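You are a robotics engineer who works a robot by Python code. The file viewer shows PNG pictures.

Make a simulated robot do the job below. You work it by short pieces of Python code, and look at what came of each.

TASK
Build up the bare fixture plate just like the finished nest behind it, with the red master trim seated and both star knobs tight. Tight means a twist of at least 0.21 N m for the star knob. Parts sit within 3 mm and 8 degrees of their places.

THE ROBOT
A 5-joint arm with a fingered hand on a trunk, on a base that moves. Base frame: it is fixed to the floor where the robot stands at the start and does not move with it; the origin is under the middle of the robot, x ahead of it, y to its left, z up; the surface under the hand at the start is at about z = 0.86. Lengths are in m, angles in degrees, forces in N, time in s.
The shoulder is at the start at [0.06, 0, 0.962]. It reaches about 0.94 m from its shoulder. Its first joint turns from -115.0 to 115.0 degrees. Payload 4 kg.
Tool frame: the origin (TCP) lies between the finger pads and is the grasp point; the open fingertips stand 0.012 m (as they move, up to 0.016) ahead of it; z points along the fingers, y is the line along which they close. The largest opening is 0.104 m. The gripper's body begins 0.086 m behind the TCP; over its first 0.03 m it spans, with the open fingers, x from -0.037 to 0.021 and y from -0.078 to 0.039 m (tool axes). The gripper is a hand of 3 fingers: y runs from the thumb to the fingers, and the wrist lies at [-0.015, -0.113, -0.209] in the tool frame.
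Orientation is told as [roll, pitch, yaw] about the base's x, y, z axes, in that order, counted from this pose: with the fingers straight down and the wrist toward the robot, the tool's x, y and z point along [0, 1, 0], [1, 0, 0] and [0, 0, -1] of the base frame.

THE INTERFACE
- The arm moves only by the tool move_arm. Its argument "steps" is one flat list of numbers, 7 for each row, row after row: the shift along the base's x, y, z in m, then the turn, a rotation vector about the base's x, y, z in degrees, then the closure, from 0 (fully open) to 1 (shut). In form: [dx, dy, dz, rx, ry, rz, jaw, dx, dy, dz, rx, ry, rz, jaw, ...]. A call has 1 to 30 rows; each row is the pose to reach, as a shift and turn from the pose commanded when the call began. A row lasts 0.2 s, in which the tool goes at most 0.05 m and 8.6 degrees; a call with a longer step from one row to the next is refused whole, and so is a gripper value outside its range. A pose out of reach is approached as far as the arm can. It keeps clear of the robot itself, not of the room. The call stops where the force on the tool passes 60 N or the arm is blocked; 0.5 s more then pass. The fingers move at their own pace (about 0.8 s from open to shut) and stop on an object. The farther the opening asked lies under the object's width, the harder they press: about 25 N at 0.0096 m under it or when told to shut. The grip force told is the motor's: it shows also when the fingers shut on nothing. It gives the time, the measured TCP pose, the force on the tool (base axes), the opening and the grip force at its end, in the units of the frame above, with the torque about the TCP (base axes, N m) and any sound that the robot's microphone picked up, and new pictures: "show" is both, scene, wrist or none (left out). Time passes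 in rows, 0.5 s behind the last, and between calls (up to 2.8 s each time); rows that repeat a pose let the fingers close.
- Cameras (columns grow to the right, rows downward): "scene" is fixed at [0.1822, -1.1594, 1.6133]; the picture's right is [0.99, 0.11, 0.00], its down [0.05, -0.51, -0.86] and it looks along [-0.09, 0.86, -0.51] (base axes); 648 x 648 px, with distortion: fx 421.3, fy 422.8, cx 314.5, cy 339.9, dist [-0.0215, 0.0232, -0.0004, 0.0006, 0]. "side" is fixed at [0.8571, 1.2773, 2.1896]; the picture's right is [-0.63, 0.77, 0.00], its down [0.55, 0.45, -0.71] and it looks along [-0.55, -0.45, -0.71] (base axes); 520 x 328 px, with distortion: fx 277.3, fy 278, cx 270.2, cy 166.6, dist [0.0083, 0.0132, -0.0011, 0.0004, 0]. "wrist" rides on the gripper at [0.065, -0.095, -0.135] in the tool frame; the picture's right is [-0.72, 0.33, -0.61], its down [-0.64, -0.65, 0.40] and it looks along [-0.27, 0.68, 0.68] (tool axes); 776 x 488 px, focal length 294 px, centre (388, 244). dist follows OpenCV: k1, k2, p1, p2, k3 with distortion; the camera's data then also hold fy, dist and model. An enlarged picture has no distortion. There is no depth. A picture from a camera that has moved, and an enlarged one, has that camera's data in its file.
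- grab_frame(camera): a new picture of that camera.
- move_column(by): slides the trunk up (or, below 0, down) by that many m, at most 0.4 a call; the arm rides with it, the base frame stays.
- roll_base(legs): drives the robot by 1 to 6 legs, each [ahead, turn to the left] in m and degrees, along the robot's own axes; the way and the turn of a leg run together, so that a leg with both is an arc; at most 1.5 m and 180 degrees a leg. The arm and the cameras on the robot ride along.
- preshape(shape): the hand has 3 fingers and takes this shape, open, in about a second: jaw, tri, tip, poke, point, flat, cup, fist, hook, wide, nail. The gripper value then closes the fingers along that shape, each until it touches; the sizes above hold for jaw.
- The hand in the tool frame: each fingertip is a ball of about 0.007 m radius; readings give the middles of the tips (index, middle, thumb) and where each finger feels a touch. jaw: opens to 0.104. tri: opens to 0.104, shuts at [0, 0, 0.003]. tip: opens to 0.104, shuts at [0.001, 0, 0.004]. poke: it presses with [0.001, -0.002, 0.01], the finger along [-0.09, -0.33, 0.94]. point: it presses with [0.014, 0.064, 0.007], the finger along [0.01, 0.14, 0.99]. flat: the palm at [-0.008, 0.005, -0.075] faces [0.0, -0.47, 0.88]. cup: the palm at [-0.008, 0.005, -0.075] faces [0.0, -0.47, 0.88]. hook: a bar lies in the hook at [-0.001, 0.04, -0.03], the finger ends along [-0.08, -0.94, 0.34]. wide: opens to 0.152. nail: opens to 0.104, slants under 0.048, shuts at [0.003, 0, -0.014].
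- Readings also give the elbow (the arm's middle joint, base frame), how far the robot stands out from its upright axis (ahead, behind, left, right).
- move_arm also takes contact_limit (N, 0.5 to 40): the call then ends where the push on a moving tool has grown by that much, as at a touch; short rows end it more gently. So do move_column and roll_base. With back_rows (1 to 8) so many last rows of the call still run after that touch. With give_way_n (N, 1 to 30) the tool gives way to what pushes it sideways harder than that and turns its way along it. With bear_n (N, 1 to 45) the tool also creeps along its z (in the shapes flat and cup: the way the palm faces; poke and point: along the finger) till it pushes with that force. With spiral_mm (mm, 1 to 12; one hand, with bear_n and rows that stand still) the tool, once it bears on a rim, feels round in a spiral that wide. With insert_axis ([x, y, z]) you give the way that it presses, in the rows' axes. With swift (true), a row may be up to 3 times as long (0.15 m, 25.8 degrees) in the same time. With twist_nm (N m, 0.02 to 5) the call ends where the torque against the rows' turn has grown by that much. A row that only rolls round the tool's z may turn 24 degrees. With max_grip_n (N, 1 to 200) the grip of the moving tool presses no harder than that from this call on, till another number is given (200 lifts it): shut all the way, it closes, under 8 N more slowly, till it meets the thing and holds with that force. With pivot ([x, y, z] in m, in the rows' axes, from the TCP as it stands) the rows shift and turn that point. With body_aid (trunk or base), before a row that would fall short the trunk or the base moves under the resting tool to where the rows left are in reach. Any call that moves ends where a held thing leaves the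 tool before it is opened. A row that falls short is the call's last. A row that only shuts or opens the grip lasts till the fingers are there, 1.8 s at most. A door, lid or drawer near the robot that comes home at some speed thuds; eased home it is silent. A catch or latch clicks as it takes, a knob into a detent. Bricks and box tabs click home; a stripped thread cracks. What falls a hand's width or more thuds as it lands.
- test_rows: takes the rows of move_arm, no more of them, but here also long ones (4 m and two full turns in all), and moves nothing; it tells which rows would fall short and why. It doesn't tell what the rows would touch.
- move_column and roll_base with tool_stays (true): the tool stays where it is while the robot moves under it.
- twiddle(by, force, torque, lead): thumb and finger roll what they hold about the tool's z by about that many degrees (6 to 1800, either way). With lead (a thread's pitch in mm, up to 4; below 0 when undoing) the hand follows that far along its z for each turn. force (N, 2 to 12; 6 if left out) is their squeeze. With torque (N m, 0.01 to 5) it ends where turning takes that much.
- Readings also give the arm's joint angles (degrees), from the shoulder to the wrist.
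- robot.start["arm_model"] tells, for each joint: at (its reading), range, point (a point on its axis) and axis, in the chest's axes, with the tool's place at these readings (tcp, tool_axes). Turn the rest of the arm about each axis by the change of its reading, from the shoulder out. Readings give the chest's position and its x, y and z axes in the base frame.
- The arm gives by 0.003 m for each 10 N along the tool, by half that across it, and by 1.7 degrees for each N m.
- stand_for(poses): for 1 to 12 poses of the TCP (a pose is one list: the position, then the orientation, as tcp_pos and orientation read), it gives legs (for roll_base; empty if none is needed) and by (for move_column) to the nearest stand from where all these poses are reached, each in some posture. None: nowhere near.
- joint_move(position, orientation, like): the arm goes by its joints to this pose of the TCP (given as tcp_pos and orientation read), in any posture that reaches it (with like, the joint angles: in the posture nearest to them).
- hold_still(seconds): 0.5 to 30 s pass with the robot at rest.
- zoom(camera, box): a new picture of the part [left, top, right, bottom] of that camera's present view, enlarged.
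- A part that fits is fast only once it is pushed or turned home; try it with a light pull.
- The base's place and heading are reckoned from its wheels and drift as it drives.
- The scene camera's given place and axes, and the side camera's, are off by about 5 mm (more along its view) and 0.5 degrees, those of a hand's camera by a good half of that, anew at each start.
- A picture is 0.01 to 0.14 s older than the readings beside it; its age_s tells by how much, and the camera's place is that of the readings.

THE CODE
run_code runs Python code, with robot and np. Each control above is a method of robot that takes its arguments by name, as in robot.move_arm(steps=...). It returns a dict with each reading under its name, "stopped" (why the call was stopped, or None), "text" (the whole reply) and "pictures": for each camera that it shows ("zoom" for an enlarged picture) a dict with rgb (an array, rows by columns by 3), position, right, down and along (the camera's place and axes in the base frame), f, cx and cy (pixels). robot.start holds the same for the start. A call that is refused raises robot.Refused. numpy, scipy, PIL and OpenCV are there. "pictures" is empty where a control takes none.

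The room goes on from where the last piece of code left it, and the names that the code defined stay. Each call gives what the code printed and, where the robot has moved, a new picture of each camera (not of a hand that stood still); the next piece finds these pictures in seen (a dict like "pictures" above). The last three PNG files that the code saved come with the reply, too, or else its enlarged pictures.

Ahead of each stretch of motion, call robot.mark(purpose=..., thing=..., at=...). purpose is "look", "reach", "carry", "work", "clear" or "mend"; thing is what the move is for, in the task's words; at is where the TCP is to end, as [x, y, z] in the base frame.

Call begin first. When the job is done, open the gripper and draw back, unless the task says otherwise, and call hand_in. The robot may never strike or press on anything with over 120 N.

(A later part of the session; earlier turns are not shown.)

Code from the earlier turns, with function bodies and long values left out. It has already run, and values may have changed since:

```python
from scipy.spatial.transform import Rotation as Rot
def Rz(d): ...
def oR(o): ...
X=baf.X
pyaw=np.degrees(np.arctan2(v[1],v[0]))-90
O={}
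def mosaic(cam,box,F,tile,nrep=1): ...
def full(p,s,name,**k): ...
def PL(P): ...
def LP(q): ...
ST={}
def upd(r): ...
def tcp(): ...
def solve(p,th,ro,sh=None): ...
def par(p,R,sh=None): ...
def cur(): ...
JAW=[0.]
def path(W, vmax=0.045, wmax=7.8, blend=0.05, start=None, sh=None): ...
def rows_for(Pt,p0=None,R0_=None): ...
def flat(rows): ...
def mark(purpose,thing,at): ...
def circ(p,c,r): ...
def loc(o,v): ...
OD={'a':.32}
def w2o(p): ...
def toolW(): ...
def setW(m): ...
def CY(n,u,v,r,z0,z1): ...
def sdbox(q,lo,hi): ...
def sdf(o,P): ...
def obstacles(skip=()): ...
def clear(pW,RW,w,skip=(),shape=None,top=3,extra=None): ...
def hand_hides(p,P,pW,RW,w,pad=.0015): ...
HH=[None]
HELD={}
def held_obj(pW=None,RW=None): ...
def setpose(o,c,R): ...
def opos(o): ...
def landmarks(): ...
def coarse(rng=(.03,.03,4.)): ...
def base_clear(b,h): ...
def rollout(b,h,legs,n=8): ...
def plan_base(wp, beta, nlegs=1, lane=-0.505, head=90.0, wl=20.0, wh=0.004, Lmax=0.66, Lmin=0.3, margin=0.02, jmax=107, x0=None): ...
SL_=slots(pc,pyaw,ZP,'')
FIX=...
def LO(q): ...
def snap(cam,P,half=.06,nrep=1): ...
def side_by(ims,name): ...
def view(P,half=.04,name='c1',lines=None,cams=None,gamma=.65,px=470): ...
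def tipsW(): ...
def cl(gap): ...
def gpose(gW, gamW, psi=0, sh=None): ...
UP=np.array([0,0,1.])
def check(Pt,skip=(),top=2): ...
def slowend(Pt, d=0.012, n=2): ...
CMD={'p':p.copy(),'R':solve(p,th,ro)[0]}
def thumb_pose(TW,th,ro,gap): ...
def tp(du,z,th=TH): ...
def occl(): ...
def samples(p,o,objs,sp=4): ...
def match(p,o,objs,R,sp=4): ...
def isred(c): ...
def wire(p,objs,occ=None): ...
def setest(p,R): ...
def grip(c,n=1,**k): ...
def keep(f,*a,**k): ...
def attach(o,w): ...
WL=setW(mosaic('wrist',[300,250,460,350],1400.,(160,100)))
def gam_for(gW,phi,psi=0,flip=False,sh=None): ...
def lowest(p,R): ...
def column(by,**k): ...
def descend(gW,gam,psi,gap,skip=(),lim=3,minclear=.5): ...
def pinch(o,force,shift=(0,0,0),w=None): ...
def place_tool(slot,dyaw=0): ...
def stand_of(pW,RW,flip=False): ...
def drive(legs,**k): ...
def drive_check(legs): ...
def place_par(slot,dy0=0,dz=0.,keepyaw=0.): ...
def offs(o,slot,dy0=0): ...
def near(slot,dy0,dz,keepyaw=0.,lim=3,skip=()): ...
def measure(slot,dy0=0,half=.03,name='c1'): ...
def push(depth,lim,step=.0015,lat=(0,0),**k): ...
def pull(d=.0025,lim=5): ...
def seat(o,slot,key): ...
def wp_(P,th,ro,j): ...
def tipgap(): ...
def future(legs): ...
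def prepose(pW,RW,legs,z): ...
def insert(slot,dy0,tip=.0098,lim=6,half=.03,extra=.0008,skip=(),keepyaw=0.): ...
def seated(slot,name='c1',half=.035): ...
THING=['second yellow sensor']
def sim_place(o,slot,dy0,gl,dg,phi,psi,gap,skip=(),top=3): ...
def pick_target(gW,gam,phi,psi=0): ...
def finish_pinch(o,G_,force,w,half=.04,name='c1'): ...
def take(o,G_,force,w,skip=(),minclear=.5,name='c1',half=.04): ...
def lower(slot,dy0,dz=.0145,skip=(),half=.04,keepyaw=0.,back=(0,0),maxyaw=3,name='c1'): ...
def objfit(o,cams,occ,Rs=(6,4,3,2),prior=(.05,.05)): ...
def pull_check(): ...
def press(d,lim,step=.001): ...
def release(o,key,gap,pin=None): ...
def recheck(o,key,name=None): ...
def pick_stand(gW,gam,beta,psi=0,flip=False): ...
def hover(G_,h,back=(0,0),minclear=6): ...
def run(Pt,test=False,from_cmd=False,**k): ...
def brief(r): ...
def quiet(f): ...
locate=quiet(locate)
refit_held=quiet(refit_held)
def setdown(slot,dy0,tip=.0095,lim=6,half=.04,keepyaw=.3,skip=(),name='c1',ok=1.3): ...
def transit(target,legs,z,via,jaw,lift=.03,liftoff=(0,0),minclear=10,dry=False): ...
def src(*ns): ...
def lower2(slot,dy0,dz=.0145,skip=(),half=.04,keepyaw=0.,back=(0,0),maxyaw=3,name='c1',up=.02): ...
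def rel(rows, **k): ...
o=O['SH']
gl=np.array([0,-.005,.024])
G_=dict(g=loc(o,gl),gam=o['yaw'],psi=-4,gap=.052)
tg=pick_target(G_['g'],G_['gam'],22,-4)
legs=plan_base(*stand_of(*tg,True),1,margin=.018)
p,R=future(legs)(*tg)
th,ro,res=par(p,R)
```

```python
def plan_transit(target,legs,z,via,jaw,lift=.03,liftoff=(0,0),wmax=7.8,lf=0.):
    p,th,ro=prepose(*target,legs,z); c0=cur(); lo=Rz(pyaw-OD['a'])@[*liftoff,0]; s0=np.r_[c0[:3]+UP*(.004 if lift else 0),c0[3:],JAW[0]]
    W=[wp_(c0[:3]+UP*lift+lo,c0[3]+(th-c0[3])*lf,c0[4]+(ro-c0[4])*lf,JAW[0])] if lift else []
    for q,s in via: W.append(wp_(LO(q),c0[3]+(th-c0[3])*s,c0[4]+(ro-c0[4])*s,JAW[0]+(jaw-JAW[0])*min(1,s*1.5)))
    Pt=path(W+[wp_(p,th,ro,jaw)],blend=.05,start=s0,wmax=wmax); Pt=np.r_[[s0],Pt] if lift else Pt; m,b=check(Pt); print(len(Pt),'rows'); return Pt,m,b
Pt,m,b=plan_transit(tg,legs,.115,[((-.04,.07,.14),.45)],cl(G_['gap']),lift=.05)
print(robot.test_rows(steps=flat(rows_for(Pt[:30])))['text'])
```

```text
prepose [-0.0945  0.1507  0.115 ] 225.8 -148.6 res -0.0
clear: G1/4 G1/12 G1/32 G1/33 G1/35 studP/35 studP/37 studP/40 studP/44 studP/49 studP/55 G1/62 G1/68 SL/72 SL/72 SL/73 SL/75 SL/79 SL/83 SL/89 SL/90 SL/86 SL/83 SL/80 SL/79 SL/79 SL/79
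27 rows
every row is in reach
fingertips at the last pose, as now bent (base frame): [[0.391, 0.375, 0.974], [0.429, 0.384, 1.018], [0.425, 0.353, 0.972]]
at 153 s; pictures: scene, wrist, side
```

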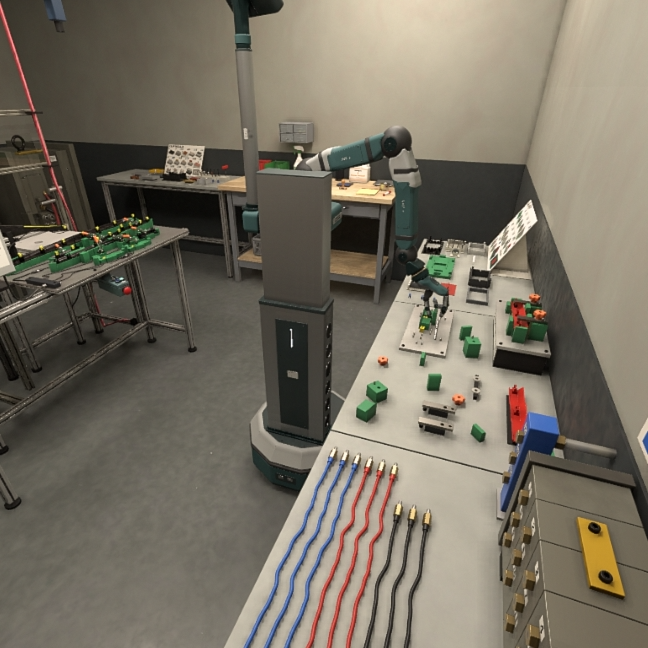

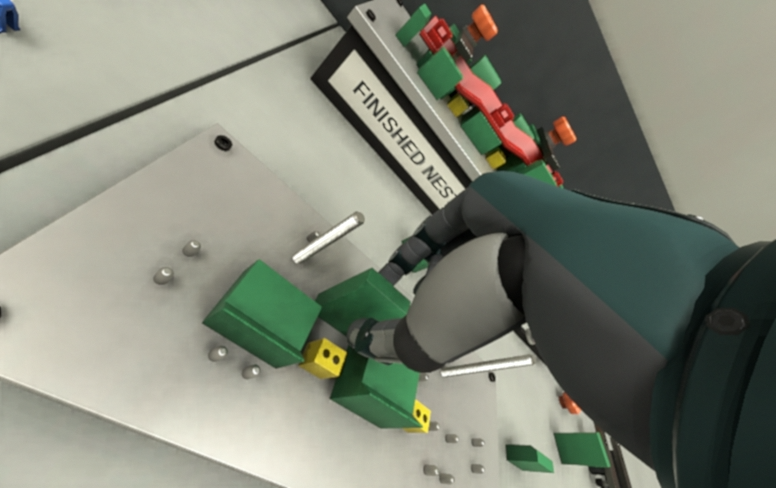

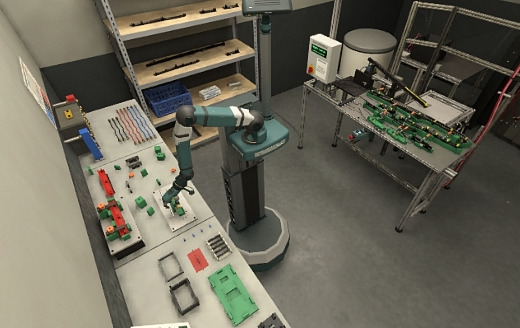

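```python
THING[0]='high support'; mark('reach',THING[0],w2o(tg[0])); r=run(Pt); assert not r['stopped']; print(cur(),Pt[-1])
assert drive_check(legs)>15; r=drive(legs); print([x['n'] for x in landmarks()])
m=setW(mosaic('wrist',[0,0,660,488],1000.,(240,151))); full(m,.5,'c1',lines=wire(m,landmarks(),occl()),tick=20)
```

```text
t 159.2 F [0.1, -0.4, 0.3] w 0.0508 g 0.1 j [84, 68, 77, 80, -149] 
[   0.408     0.3638    0.9756  225.8333 -148.6084] [   0.4081    0.3637    0.9756  225.8333 -148.6052    0.5   ]
drive: hand (61.6, 'SH') base [59, 126, 128, 61, 24, 24]
t 162.6 F [-0.2, 0.0, 0.0] w 0.0508 g 0.1 j [84, 68, 77, 80, -149] 
    base by wheels [-0.504 -0.563] 87.3
['G2', 'G3', 'G7', 'G10', 'SM', 'SL', 'SH', 'CL', 'CH', 'Y1', 'G1', 'Y2', 'G11', 'n_eP', 'n_eN', 'n_fP', 'n_fN', 'n_bP', 'n_bN', 'n_sM', 'n_cN', 'plate', 'n_plate']
at 163 s; pictures: scene, wrist, side, c1.png
```

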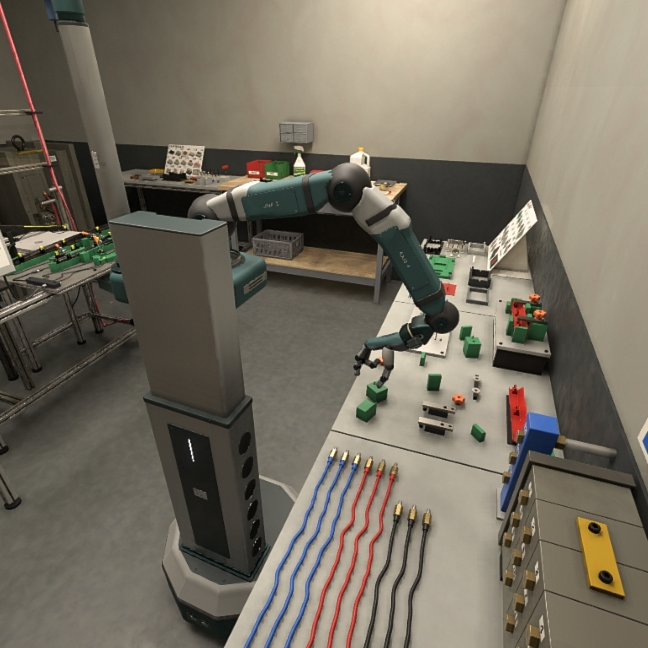

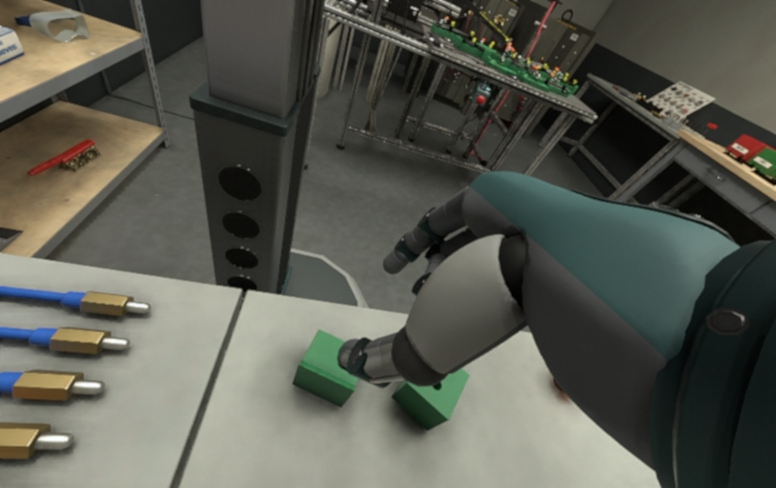

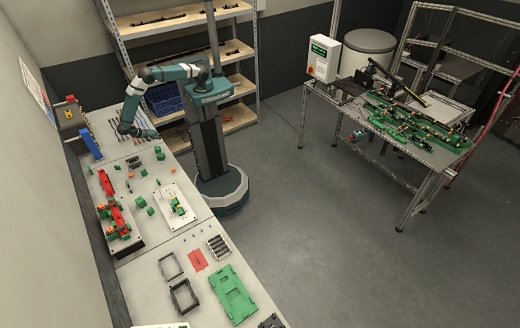

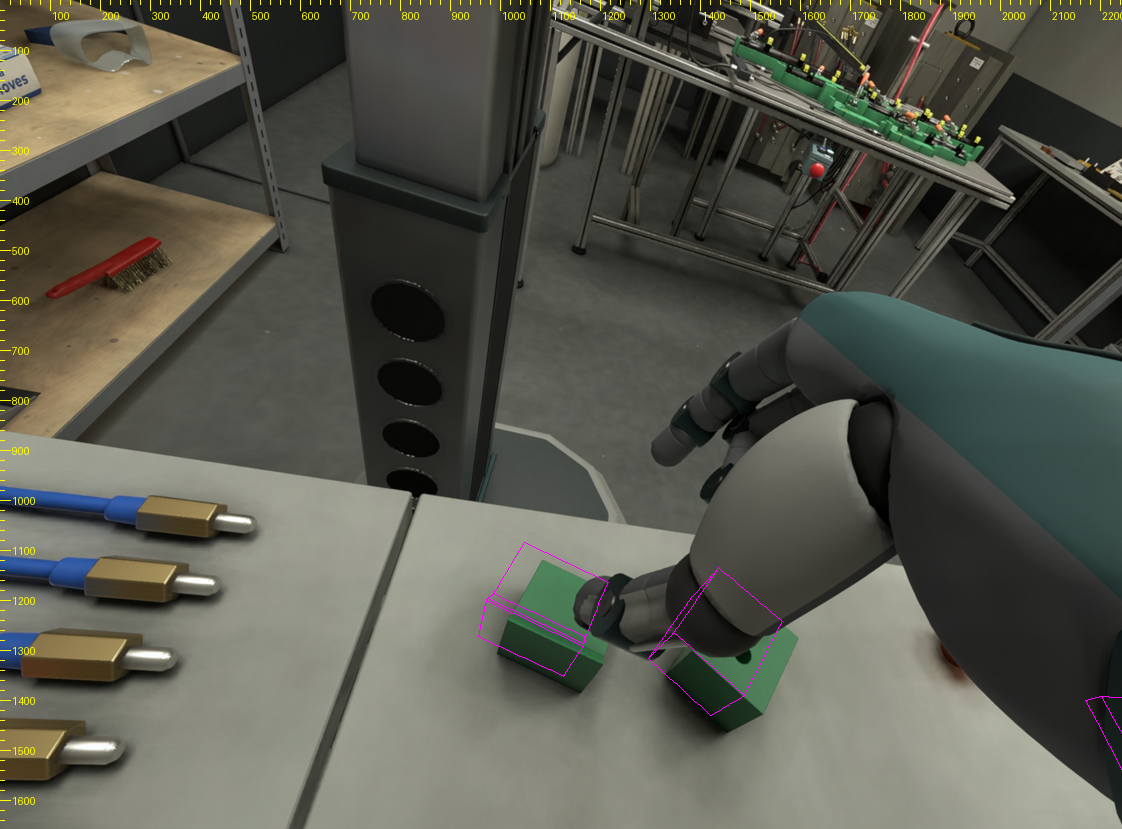

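```python
locate(True,'c1',Rs=(16,8,4,2)); print(len(WL['edges'][0]) if 'edges' in WL else None)
tp_=tipsW(); c=tp_[[0,2]].mean(0)
view(c,.06,'c2',lambda c_:[circ(c_,t,.007) for t in tp_[[0,2]]])
```

```text
tool corr [ 0.2 -0.8  2.3] [0.26 0.3  0.07] dz 2.6 base [-0.5099 -0.5741] 87.49
191
at 163 s; pictures: c0.png, c1.png, c2.png
```

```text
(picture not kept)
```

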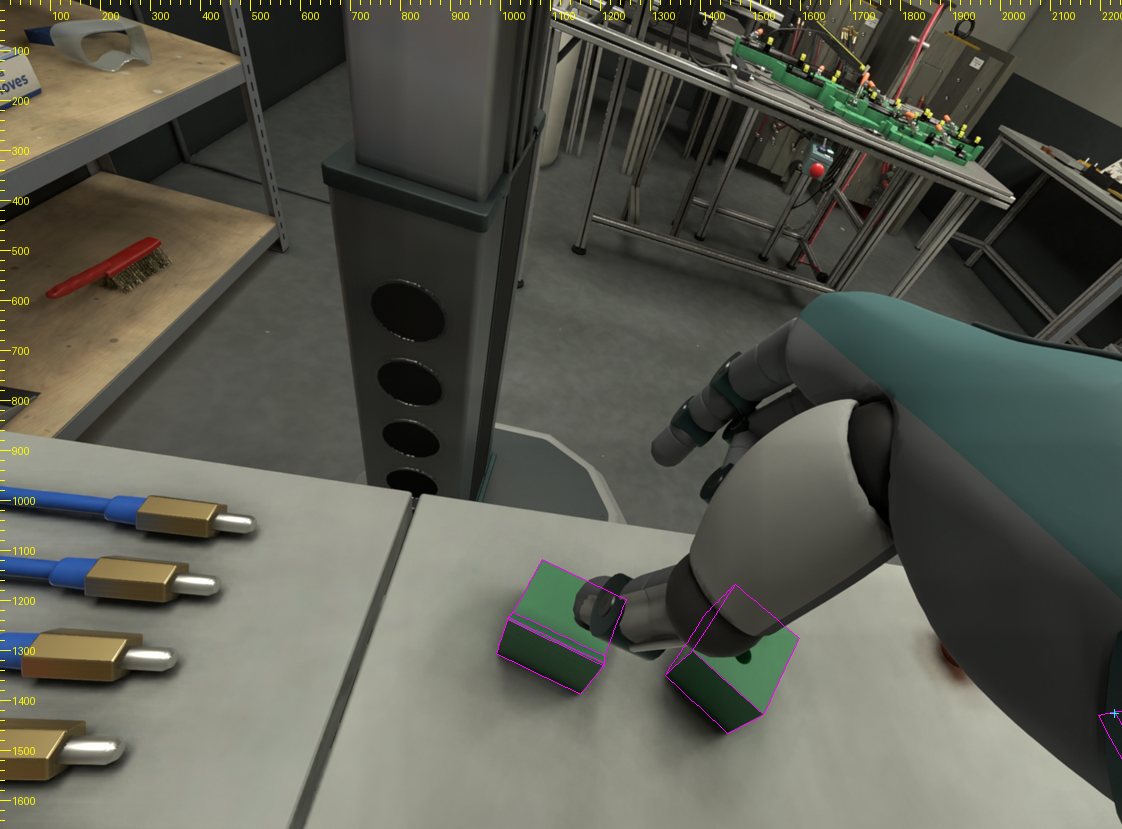

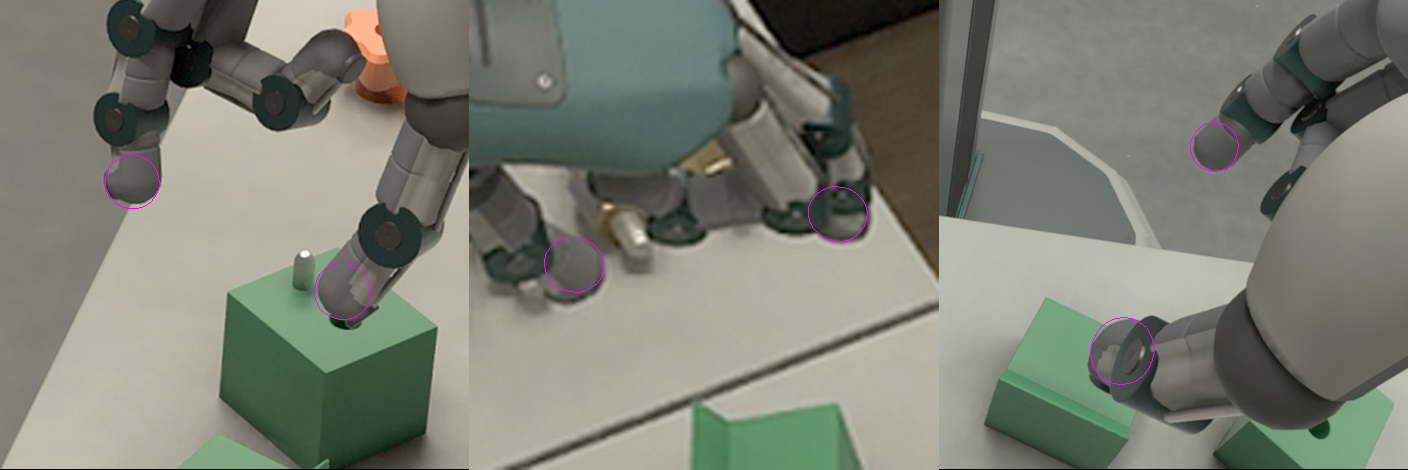

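```python
p,th,ro,phi=gpose(G_['g'],G_['gam'],G_['psi']); print(th,ro,phi,solve(p,th,ro)[1:])
print([sim_place(o,SL_['sN'],0,gl,0,phi,-4,g,top=1) for g in(.035,.043)])
assert phi>19
hover(G_,.034); r=take(o,G_,15,.0347)
```

```text
225.19672200035419 -150.61828300775014 20.42455859683257 (array([  84.129 ,   82.0526,   65.242 ,   77.9021, -150.6183]), np.float64(0.6248953512389998), np.float64(-12.513234721747592))
[[(5.3, 'studN', 10)], [(4.0, 'studN', 6)]]
lean 20.4
clear: SH/51 SH/32 SH/21 SH/16 SH/13
t 164.1 F [-0.8, 0.6, -1.2] w 0.0508 g 0.1 j [84, 77, 70, 79, -151] 
tool corr [-0.6  1.2 -0.1] [0.21 0.35 0.03] dz 2.5 base [-0.5101 -0.5712] 87.6
clear: SH/9 SH/8 SH/8 SH/8 SH/8
t 165.9 F [0.5, 0.5, -0.1] w 0.0508 g 0.1 j [84, 82, 66, 77, -151] 
tool corr [-0.3 -0.3 -1. ] [-0.54 -0.93 -0.39] dz 1.5 base [-0.5106 -0.5688] 87.2
pinch off target [ 0.1 -0.1 -0.6]
t 167.8 F [0.6, -0.2, 0.4] w 0.0303 g 15.0 j [84, 82, 66, 77, -151] 
    tips [[0.0, 0.0201, 0.0039], [-0.0085, -0.0028, -0.0564], [-0.0005, -0.0241, 0.003]]

Traceback (most recent call last):
  File "code75", line 8, in finish_pinch
    locate(False,Rs=(10,5,3,2)); refit_held(half=half,name=name); print('tips in part',((tipsW()-opos(o))@oR(o)*1e3).round(1)[[0,2]]); return r
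    ~~~~~~^^^^^^^^^^^^^^^^^^^^^
  File "code83", line 21, in g
    with contextlib.redirect_stdout(b): return f(*a,**k)
                                               ~^^^^^^^^
  File "code68", line 4, in locate
    Image.new('RGB',(8,8)).save('c0.png'); return _loc0(*a,**k)
                                                  ~~~~~^^^^^^^^
  File "code45", line 12, in locate
    W_=fitcam(m,landmarks(),occl(),Rs=Rs,sig=sig)
ValueError: need at least one array to concatenate
at 168 s; pictures: scene, wrist, side, c0.png
```

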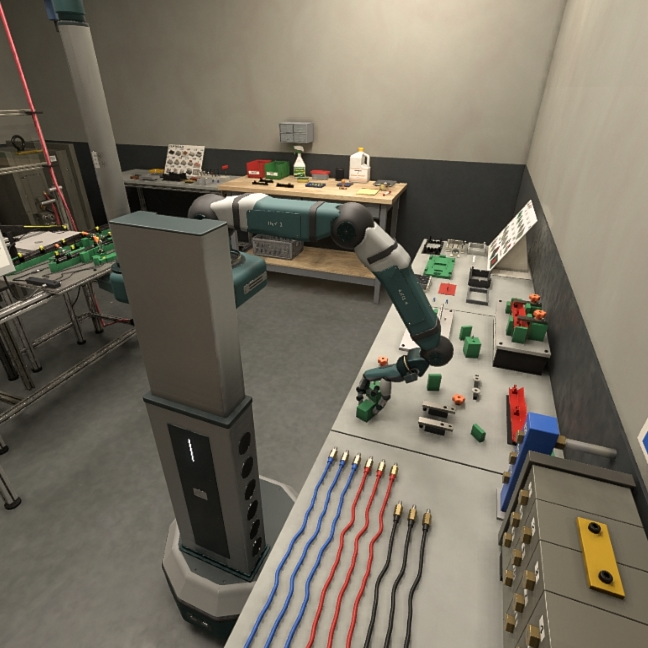

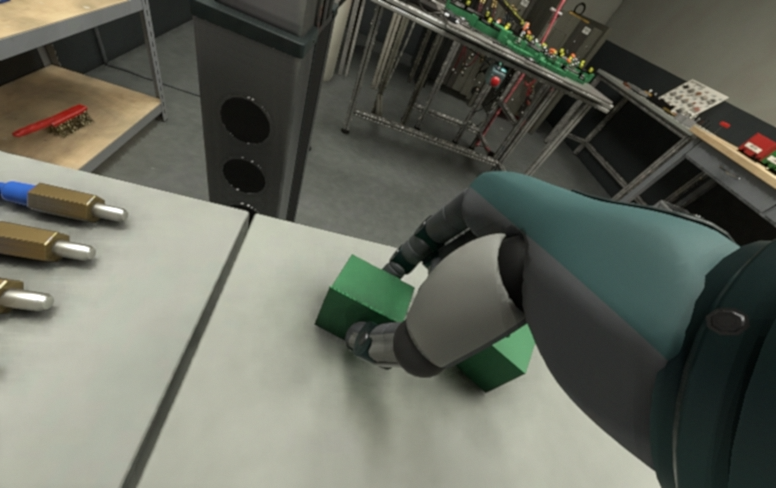

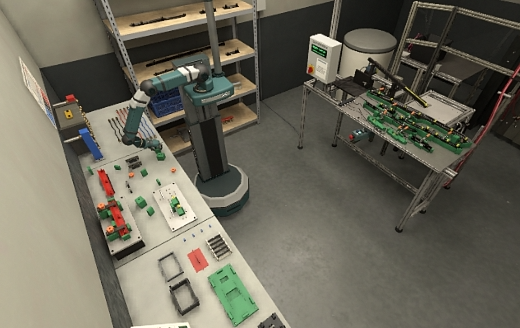

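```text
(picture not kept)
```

```python
def blind():
    global WL
    WL=setW(mosaic('wrist',[0,0,660,488],1000.,(240,151))); pW,RW=toolW(); HH[0]=(pW,RW,ST['gripper_width']+.002)
    if HELD: held_obj()
    return WL
print(HELD['w']); blind(); c=loc(o,[0,0,.02]); refit_held([snap('scene',c,.04),WL],name='c1'); print(((tipsW()-opos(o))@oR(o)*1e3).round(1)[[0,2]], PL(opos(o)),o['rx'],o['ry'],o['yaw']-pyaw)
pWp,RWp=place_tool(SL_['sN'],0); print(stand_of(pWp,RWp)); legs=plan_base(*stand_of(pWp,RWp),1,margin=.018)
Pt,m,b=plan_transit((pWp,RWp),legs,.125,[((-.06,-.46,.14),.5)],1,lift=.055); print(clear(pWp,RWp,.035,skip=('SH',)))
```

```text
0.030700000000000005
SH n [216, 169] med [0.48, 0.35] hand shift [-0.1 -0.3 -0.3] | in-hand change [-0.5  0.  -0.6] [-1.2 -0.1  0.2]
[[ 21.3  -4.   24.1]
 [-22.8  -4.9  22.7]] [-0.0938 -0.5257  0.0001] 0.63599250379367 0.8669890083234357 159.63840659737502
(array([-0.1363, -0.1712,  0.2249]), np.float64(23.370625904123386))
legs [[0.1779, 2.71]] end [-0.506 -0.391] 89.9 wrist r 0.403 clear 0.03 cost 0.18
prepose [-0.0048 -0.2866  0.125 ] 136.2 29.5 res -0.0
clear: table/4 table/28 CL/38 CL/35 CL/34 CL/35 CL/38 CL/43 CL/49 CL/55 CL/58 CL/59 CL/60 CL/62 CL/63 CL/63 CL/61 CL/63 CL/70 CL/75 CL/81 G3/78 G3/74 G3/68 G3/65 G3/66 G3/69 G2/70
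28 rows
[(3.6, 'studN', 10), (8.2, 'pin_fN0', 41), (11.4, 'pin_fN1', 41)]
at 168 s; pictures: c1.png
```

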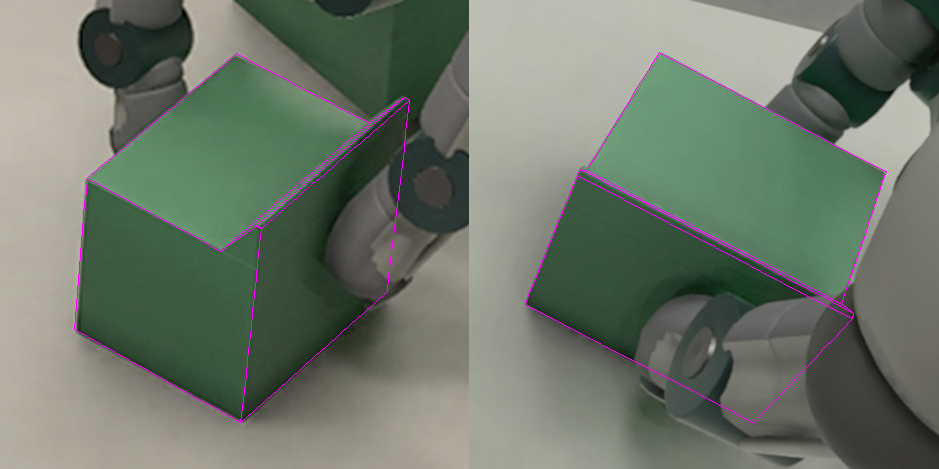

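```python
def carry(slot,dy0,Pt,z=None,margin=.018,minclear=8,flip=False,**k):
    pWp,RWp=place_tool(slot,dy0); mark('carry',THING[0],w2o(pWp)); r=run(Pt); assert not r['stopped']
    try: locate(False,Rs=(16,8,4,2))
    except ValueError: blind()
    refit_held(name=None); refit_held(name=None)
    pWp,RWp=place_tool(slot,dy0); print(stand_of(pWp,RWp,flip)); legs=plan_base(*stand_of(pWp,RWp,flip),1,margin=margin,**k)
    if legs and (abs(legs[0][0])>.008 or abs(legs[0][1])>3):
        assert drive_check(legs)>minclear; r=drive(legs); assert not r['stopped']; locate(True,Rs=(16,8,4,2)); refit_held(name=None)
    print('yaw left',place_par(slot,dy0,.0145)[3], clear(*place_tool(slot,dy0),HELD['w']+.004,skip=(HELD['o']['n'],)))
carry(SL_['sN'],0,Pt)
```

```text
t 173.8 F [0.8, 0.4, -0.8] w 0.0299 g 15.2 j [66, 53, 115, -32, 30] 
tool corr [0.6 2.  1.6] [-0.03 -0.24  0.44] dz 2.9 base [-0.508  -0.5707] 87.64
SH n [117, 96, 200] med [0.29, 0.16, 0.27] hand shift [-0.2 -0.2 -0.5] | in-hand change [-1.1  0.   0.2] [ 0.5 -1.7 -0.2]
SH n [116, 96, 200] med [0.25, 0.14, 0.22] hand shift [ 0.  -0.  -0.1] | in-hand change [ 0.  -0.  -0.1] [-0.  -0.1  0. ]
(array([-0.1383, -0.1762,  0.2216]), np.float64(24.611031807006498))
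legs [[0.1665, 2.69]] end [-0.505 -0.404] 90.3 wrist r 0.404 clear 0.028 cost 0.17
drive: hand (29.4, 'studN') base [29, 29, 29, 28, 27, 44]
t 175.6 F [0.6, 1.2, -0.8] w 0.0299 g 15.1 j [66, 53, 115, -32, 30] 
    base by wheels [-0.506 -0.409] 90.2
tool corr [ 1.   0.3 -0.8] [-0.   -0.23  0.15] dz 1.5 base [-0.504  -0.4061] 90.49
SH n [120, 96, 200] med [0.24, 0.23, 0.21] hand shift [-0.1 -0.3 -0. ] | in-hand change [-0.  -0.  -0.1] [-0.  -0.1  0. ]
yaw left 0.03454711021554484 [(4.9, 'studN', 9), (8.4, 'pin_fN0', 41), (11.3, 'pin_fN1', 41)]
at 176 s; pictures: scene, wrist, side, c0.png
```

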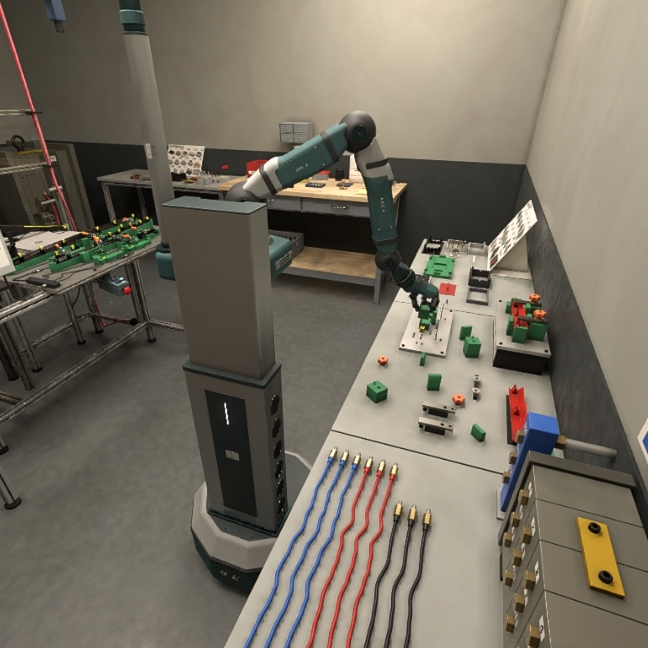

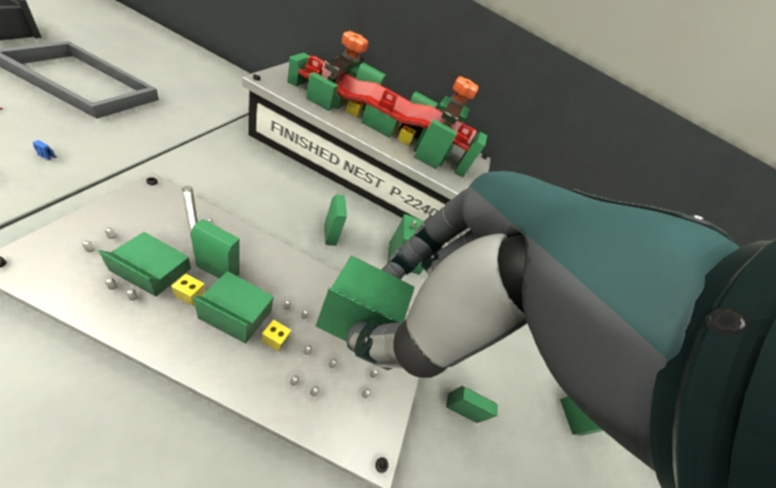

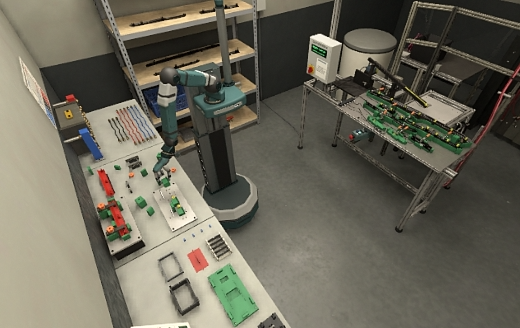

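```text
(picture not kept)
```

```python
d=lower2(SL_['sN'],0,back=(-.003,0),maxyaw=1.5)
```

```text
yaw left 0.03
clear: studN/25 studN/14 studN/10 studN/8 studN/7 studN/6 studN/5
t 177.2 F [0.7, 0.0, -0.5] w 0.0299 g 14.9 j [65, 66, 108, -38, 32] 
[[0.0, 0.0201, 0.0039], [-0.0085, -0.0027, -0.0588], [-0.0011, -0.0232, 0.0024]]
tool corr [-0.9 -0.6  0.3] [ 0.01 -0.31 -0.2 ] dz 1.7 base [-0.5049 -0.4061] 90.28
SH n [108, 97, 198] med [0.28, 0.51, 0.26] hand shift [0.2 0.1 0.1] | in-hand change [-0.7  0.1 -0.1] [ 0.1 -0.5 -1.4]
off slot mm [-0.5 -0.9 15. ] yaw 1.4 lean u,v [-0.5  0.5]
SH n [109, 96, 198] med [0.29, 0.45, 0.26] hand shift [0.1 0.  0. ] | in-hand change [ 0. -0. -0.] [0. 0. 0.]
off slot mm [-0.5 -0.9 15.1] yaw 1.4 lean u,v [-0.5  0.5]
at 177 s; pictures: scene, wrist, side, c0.png, c1.png
```

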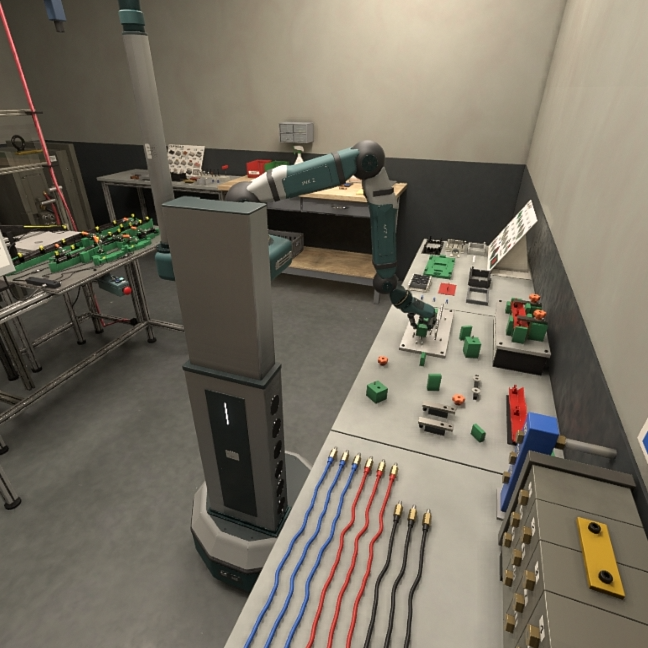

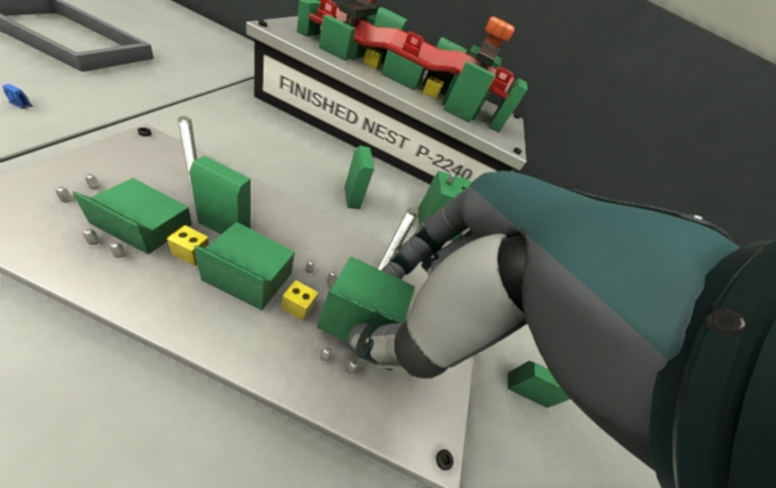

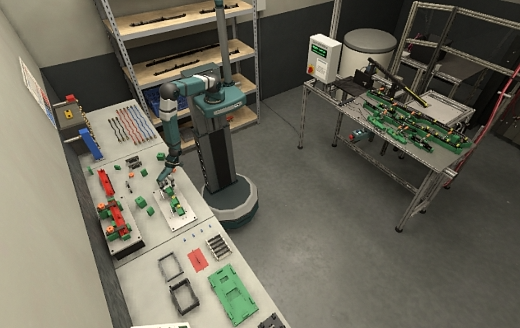

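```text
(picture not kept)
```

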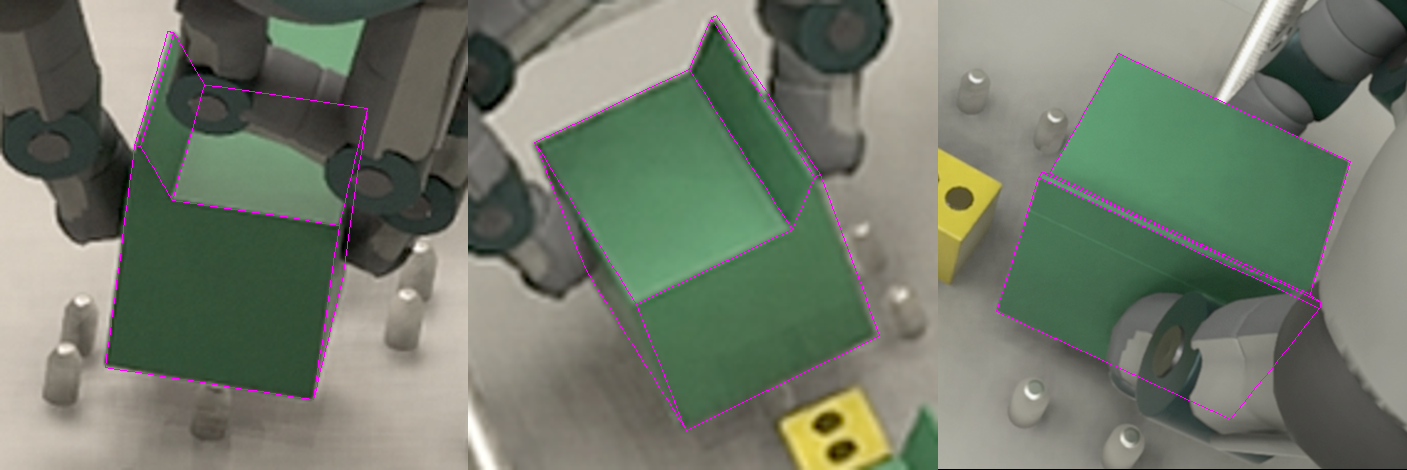

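```python
ok=setdown(SL_['sN'],0,keepyaw=.5); print(ok)
if ok: release(o,'sN',.043); locate(False,Rs=(10,5,3,2)); recheck(o,'sN')
```

```text
clear: studN/6 studN/6
yaw left 0.5
t 178.0 F [-1.3, -0.1, -1.0] w 0.0301 g 15.1 j [66, 67, 106, -38, 33] 
tool corr [ 0.4 -0.8 -1. ] [ 0.03 -0.15 -0.02] dz 0.8 base [-0.5043 -0.4067] 90.26
SH n [102, 94, 199] med [0.24, 0.57, 0.26] hand shift [ 0.2  0.2 -0. ] | in-hand change [ 0.1 -0.   0. ] [ 0.3  0.1 -0. ]
off slot mm [ 0.8 -0.3  8.4] yaw 0.4 lean u,v [ 0.4 -0.3]
t 179.7 F [1.1, -1.0, 1.9] w 0.0301 g 14.9 j [66, 68, 106, -38, 33] 
tool corr [-0.8 -0.5  1.4] [ 0.05 -0.25  0.02] dz 2.2 base [-0.505  -0.4073] 90.28
SH n [82, 93, 196] med [0.23, 0.71, 0.23] hand shift [ 0.2  0.2 -0.1] | in-hand change [ 0.1  0.4 -0.3] [-0.5 -0.1 -0. ]
off slot mm [-0.1 -0.5  0.1] yaw 0.3 lean u,v [-0.1 -0.2]
True
t 180.9 F [-0.6, 0.1, 0.4] w 0.0433 g 0.0 j [66, 68, 106, -38, 33] 
tool corr [ 0.2  0.3 -1.4] [ 0.03 -0.13  0.04] dz 0.7 base [-0.5043 -0.4071] 90.33
SH n [80, 101, 200] med [0.13, 0.65, 0.25] hand shift [ 0.2  0.1 -0.1]
off slot mm [-0.1 -0.5  0.3] yaw 0.3 lean u,v [ 0.1 -0.2]
at 181 s; pictures: scene, wrist, side, c1.png, c0.png
```

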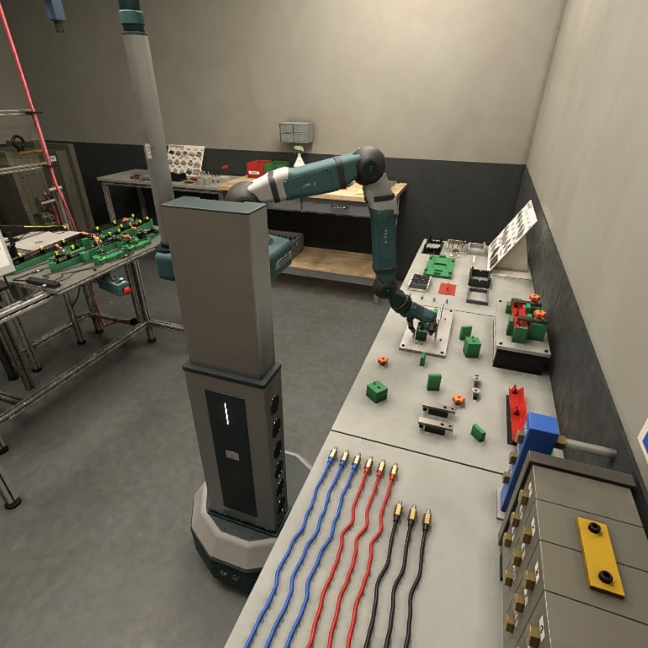

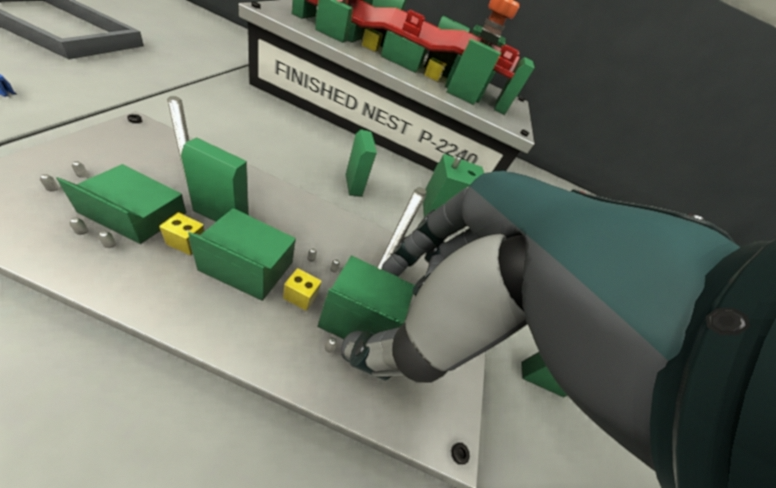

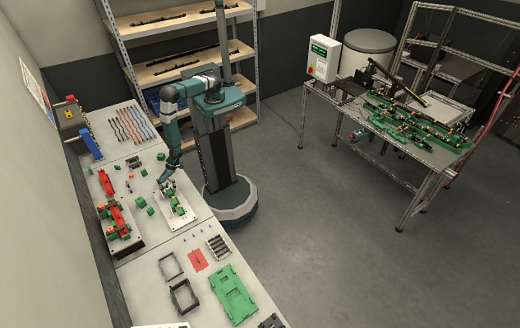

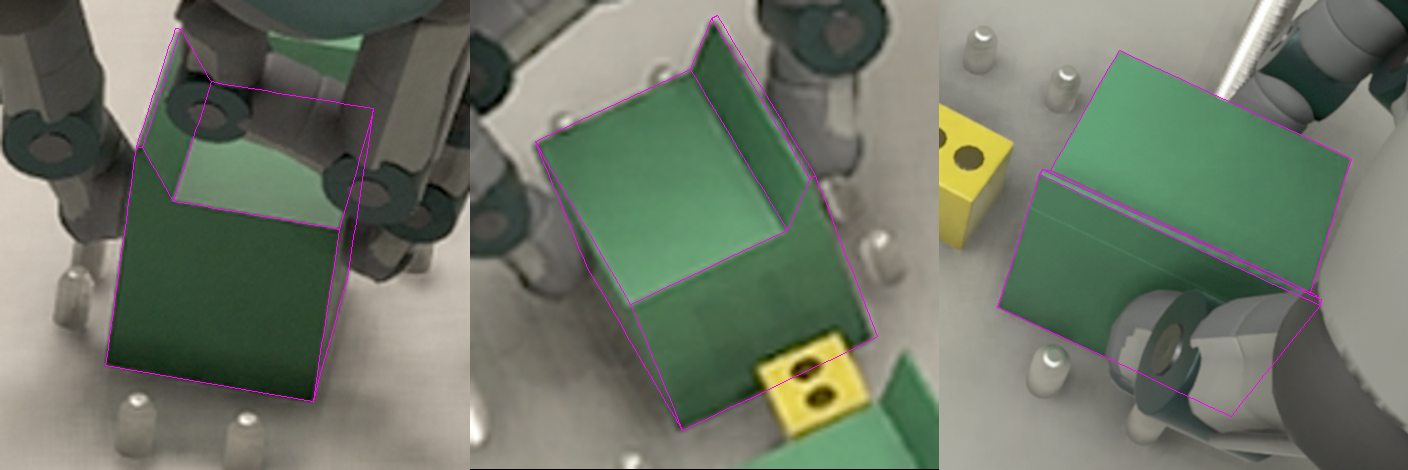

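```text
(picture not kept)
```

```python
for k in('trim','ntrim','bar1','bar2','wrail','K1','K2'): print(k,{a:(round(float(b),4) if not isinstance(b,str) else b) for a,b in FIX[k].items()},(PL([FIX[k]['x'],FIX[k]['y'],FIX[k]['z']])*1e3).round(1))
print(list(FIX)); print([(k,(PL(v)*1e3).round(1).tolist()) for k,v in X.items()])
c=LP([.28,-.46,.03]); TS=snap('scene',c,.13,2); TD=snap('side',c,.17,2)
full(TS,1000/TS['rgb'].shape[1],'c1',gamma=.7,tick=20); full(TD,1000/TD['rgb'].shape[1],'c2',gamma=.7,tick=20); print(TS['rgb'].shape,TD['rgb'].shape)
```

```text
Traceback (most recent call last):
  File "code109", line 1, in <module>
    for k in('trim','ntrim','bar1','bar2','wrail','K1','K2'): print(k,{a:(round(float(b),4) if not isinstance(b,str) else b) for a,b in FIX[k].items()},(PL([FIX[k]['x'],FIX[k]['y'],FIX[k]['z']])*1e3).round(1))
                                                                                ~~~~~^^^
TypeError: float() argument must be a string or a real number, not 'NoneType'
at 181 s; pictures: none, as the robot has not moved
```

```python
for k in('trim','ntrim','bar1','bar2','wrail','K1','K2'): print(k,{a:(round(float(b),4) if isinstance(b,float) else b) for a,b in FIX[k].items() if a not in('x','y','z','n')},(PL([FIX[k]['x'],FIX[k]['y'],FIX[k]['z']])*1e3).round(1))
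print(list(FIX)); print([(k,(PL(v)*1e3).round(1).tolist()) for k,v in X.items()])
c=LP([.28,-.46,.03]); TS=snap('scene',c,.13,2); TD=snap('side',c,.17,2)
full(TS,1000/TS['rgb'].shape[1],'c1',gamma=.7,tick=20); full(TD,1000/TD['rgb'].shape[1],'c2',gamma=.7,tick=20); print(TS['rgb'].shape,TD['rgb'].shape)
```

```text
trim {'k': 'box', 'col': None, 'yaw': -14.7824, 't': 0.055, 'w': 0.25, 'h': 0.05} [ 267.5 -440.     0. ]
ntrim {'k': 'box', 'col': None, 'yaw': -14.7824, 't': 0.0375, 'w': 0.24, 'h': 0.022} [273.3   0.  100. ]
bar1 {'k': 'box', 'col': None, 'yaw': -14.7824, 't': 0.086, 'w': 0.018, 'h': 0.03} [  85. -455.    0.]
bar2 {'k': 'box', 'col': None, 'yaw': -14.7824, 't': 0.086, 'w': 0.018, 'h': 0.03} [  85. -525.    0.]
wrail {'k': 'box', 'col': None, 'yaw': -14.7824, 't': 0.024, 'w': 0.1, 'h': 0.016} [ 175. -300.    0.]
K1 {'k': 'cyl', 'r': 0.017, 'h': 0.022} [-106.5 -271.6    0. ]
K2 {'k': 'cyl', 'r': 0.017, 'h': 0.022} [ 131.4 -387.4    0. ]
['table', 'wall', 'plate', 'riser', 'ntrim', 'nest', 'nknobs', 'manifold', 'mould', 'studP', 'studN', 'trim', 'bar1', 'bar2', 'wrail', 'K1', 'K2', 'other', 'pin_eP0', 'pin_eP1', 'pin_fP1', 'pin_fP0', 'pin_bN1', 'pin_bN0', 'pin_fN1', 'pin_fN0', 'pin_eN0', 'pin_eN1', 'pin_cP', 'pin_cN', 'nplate']
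[('eP0', [-24.5, 127.5, 21.2]), ('eP1', [-6.4, 127.3, 21.4]), ('fP1', [-40.9, 88.8, 21.1]), ('fP0', [-41.0, 71.0, 21.4]), ('sP1', [-15.4, 91.8, 21.2]), ('sP0', [-15.2, 68.0, 21.1]), ('brP', [-19.2, 39.9, 19.6]), ('sM1', [-15.3, 11.8, 21.3]), ('sM0', [-15.3, -11.8, 21.2]), ('bP1', [11.6, 48.9, 21.1]), ('bP0', [11.7, 31.2, 21.3]), ('brN', [-19.2, -40.1, 19.6]), ('bN1', [11.7, -30.9, 21.3]), ('bN0', [11.6, -48.7, 21.3]), ('sN1', [-15.4, -67.9, 21.2]), ('sN0', [-15.3, -91.8, 21.1]), ('fN1', [-40.8, -70.7, 21.1]), ('fN0', [-40.8, -88.6, 21.1]), ('eN0', [-24.3, -127.5, 21.1]), ('eN1', [-6.3, -127.8, 21.2]), ('cP', [49.7, 79.8, 21.0]), ('stP', [30.9, 79.6, 73.2]), ('cN', [49.6, -79.8, 21.3]), ('stN', [30.9, -79.3, 89.2]), ('scFP', [-62.9, 157.5, 14.9]), ('scBP', [62.9, 157.7, 14.8]), ('scFN', [-62.9, -157.7, 15.0]), ('scBN', [62.9, -157.5, 15.1]), ('kFN', [-73.8, -169.5, 11.0]), ('kBN', [74.4, -169.0, 11.2]), ('kBP', [74.6, 169.2, 10.8]), ('kFP', [-74.5, 168.3, 11.1]), ('CLa', [-115.1, -442.4, 37.1]), ('CLb', [-91.2, -410.5, 37.1]), ('CLc', [-56.7, -437.5, 37.2]), ('CLd', [-80.6, -468.9, 37.4]), ('CLa0', [-115.1, -442.3, -0.1]), ('CLc0', [-56.6, -437.7, 0.1]), ('CLh', [-81.2, -443.8, 37.6]), ('CLp', [-96.6, -431.3, 48.0]), ('K1', [-106.5, -271.6, 21.9]), ('SHa', [-117.4, -540.5, 33.1]), ('SHb', [-102.9, -499.7, 33.5]), ('SHl1', [-85.2, -552.2, 42.7]), ('SHl2', [-70.6, -510.9, 42.5]), ('SH0', [-70.3, -511.5, 0.1]), ('G2a', [4.3, -239.2, 31.3]), ('G2b', [3.6, -205.7, 31.4]), ('G2c', [13.5, -205.5, 31.8]), ('G3a', [40.6, -346.7, 51.0]), ('G3b', [72.1, -335.5, 51.5]), ('G3a0', [40.9, -347.4, -0.1]), ('SMa', [101.6, -249.0, 25.2]), ('SMb', [117.6, -289.0, 25.3]), ('SMl', [69.8, -261.6, 34.2]), ('SMb0', [117.8, -289.4, -0.3]), ('K2', [131.4, -387.4, 21.8]), ('W1', [174.9, -270.2, 15.8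]), ('W2', [175.0, -329.9, 15.8]), ('CHa', [125.3, -98.9, 53.2]), ('CHb', [163.0, -87.9, 53.3]), ('CHc', [175.6, -129.4, 53.3]), ('CHd', [137.8, -140.8, 53.3]), ('CHa0', [125.5, -99.6, 0.2]), ('CHc0', [175.6, -129.4, 0.0]), ('CHh', [152.1, -120.3, 53.8]), ('CHp', [146.4, -101.7, 64.1]), ('G7a', [114.8, -33.9, 51.4]), ('G7b', [143.7, -17.1, 51.3]), ('G7a0', [108.2, -22.4, 0.1]), ('SLa', [191.8, 79.1, 17.4]), ('SLb', [197.0, 36.2, 17.3]), ('SLl', [157.9, 75.3, 26.3]), ('Y1a', [200.3, -183.8, 16.2]), ('Y1b', [213.8, -181.0, 16.5]), ('Y1c', [216.8, -197.8, 16.5]), ('Y1d', [203.4, -200.4, 16.3]), ('B1h', [100.0, -454.8, 29.7]), ('B1p', [119.2, -454.7, 29.6]), ('B2h', [100.1, -525.4, 30.1]), ('B2p', [119.1, -524.9, 29.8]), ('B1a', [42.3, -446.4, 30.5]), ('B1b', [42.2, -464.2, 29.1]), ('B2a', [42.3, -515.9, 30.1]), ('B2b', [42.3, -534.1, 29.1]), ('G10a', [171.6, -500.4, 31.0]), ('G10b', [194.0, -525.2, 31.1]), ('G10c', [171.8, -500.5, -0.1])]
(859, 860, 3) (463, 600, 3)
at 181 s; pictures: c1.png, c2.png
```

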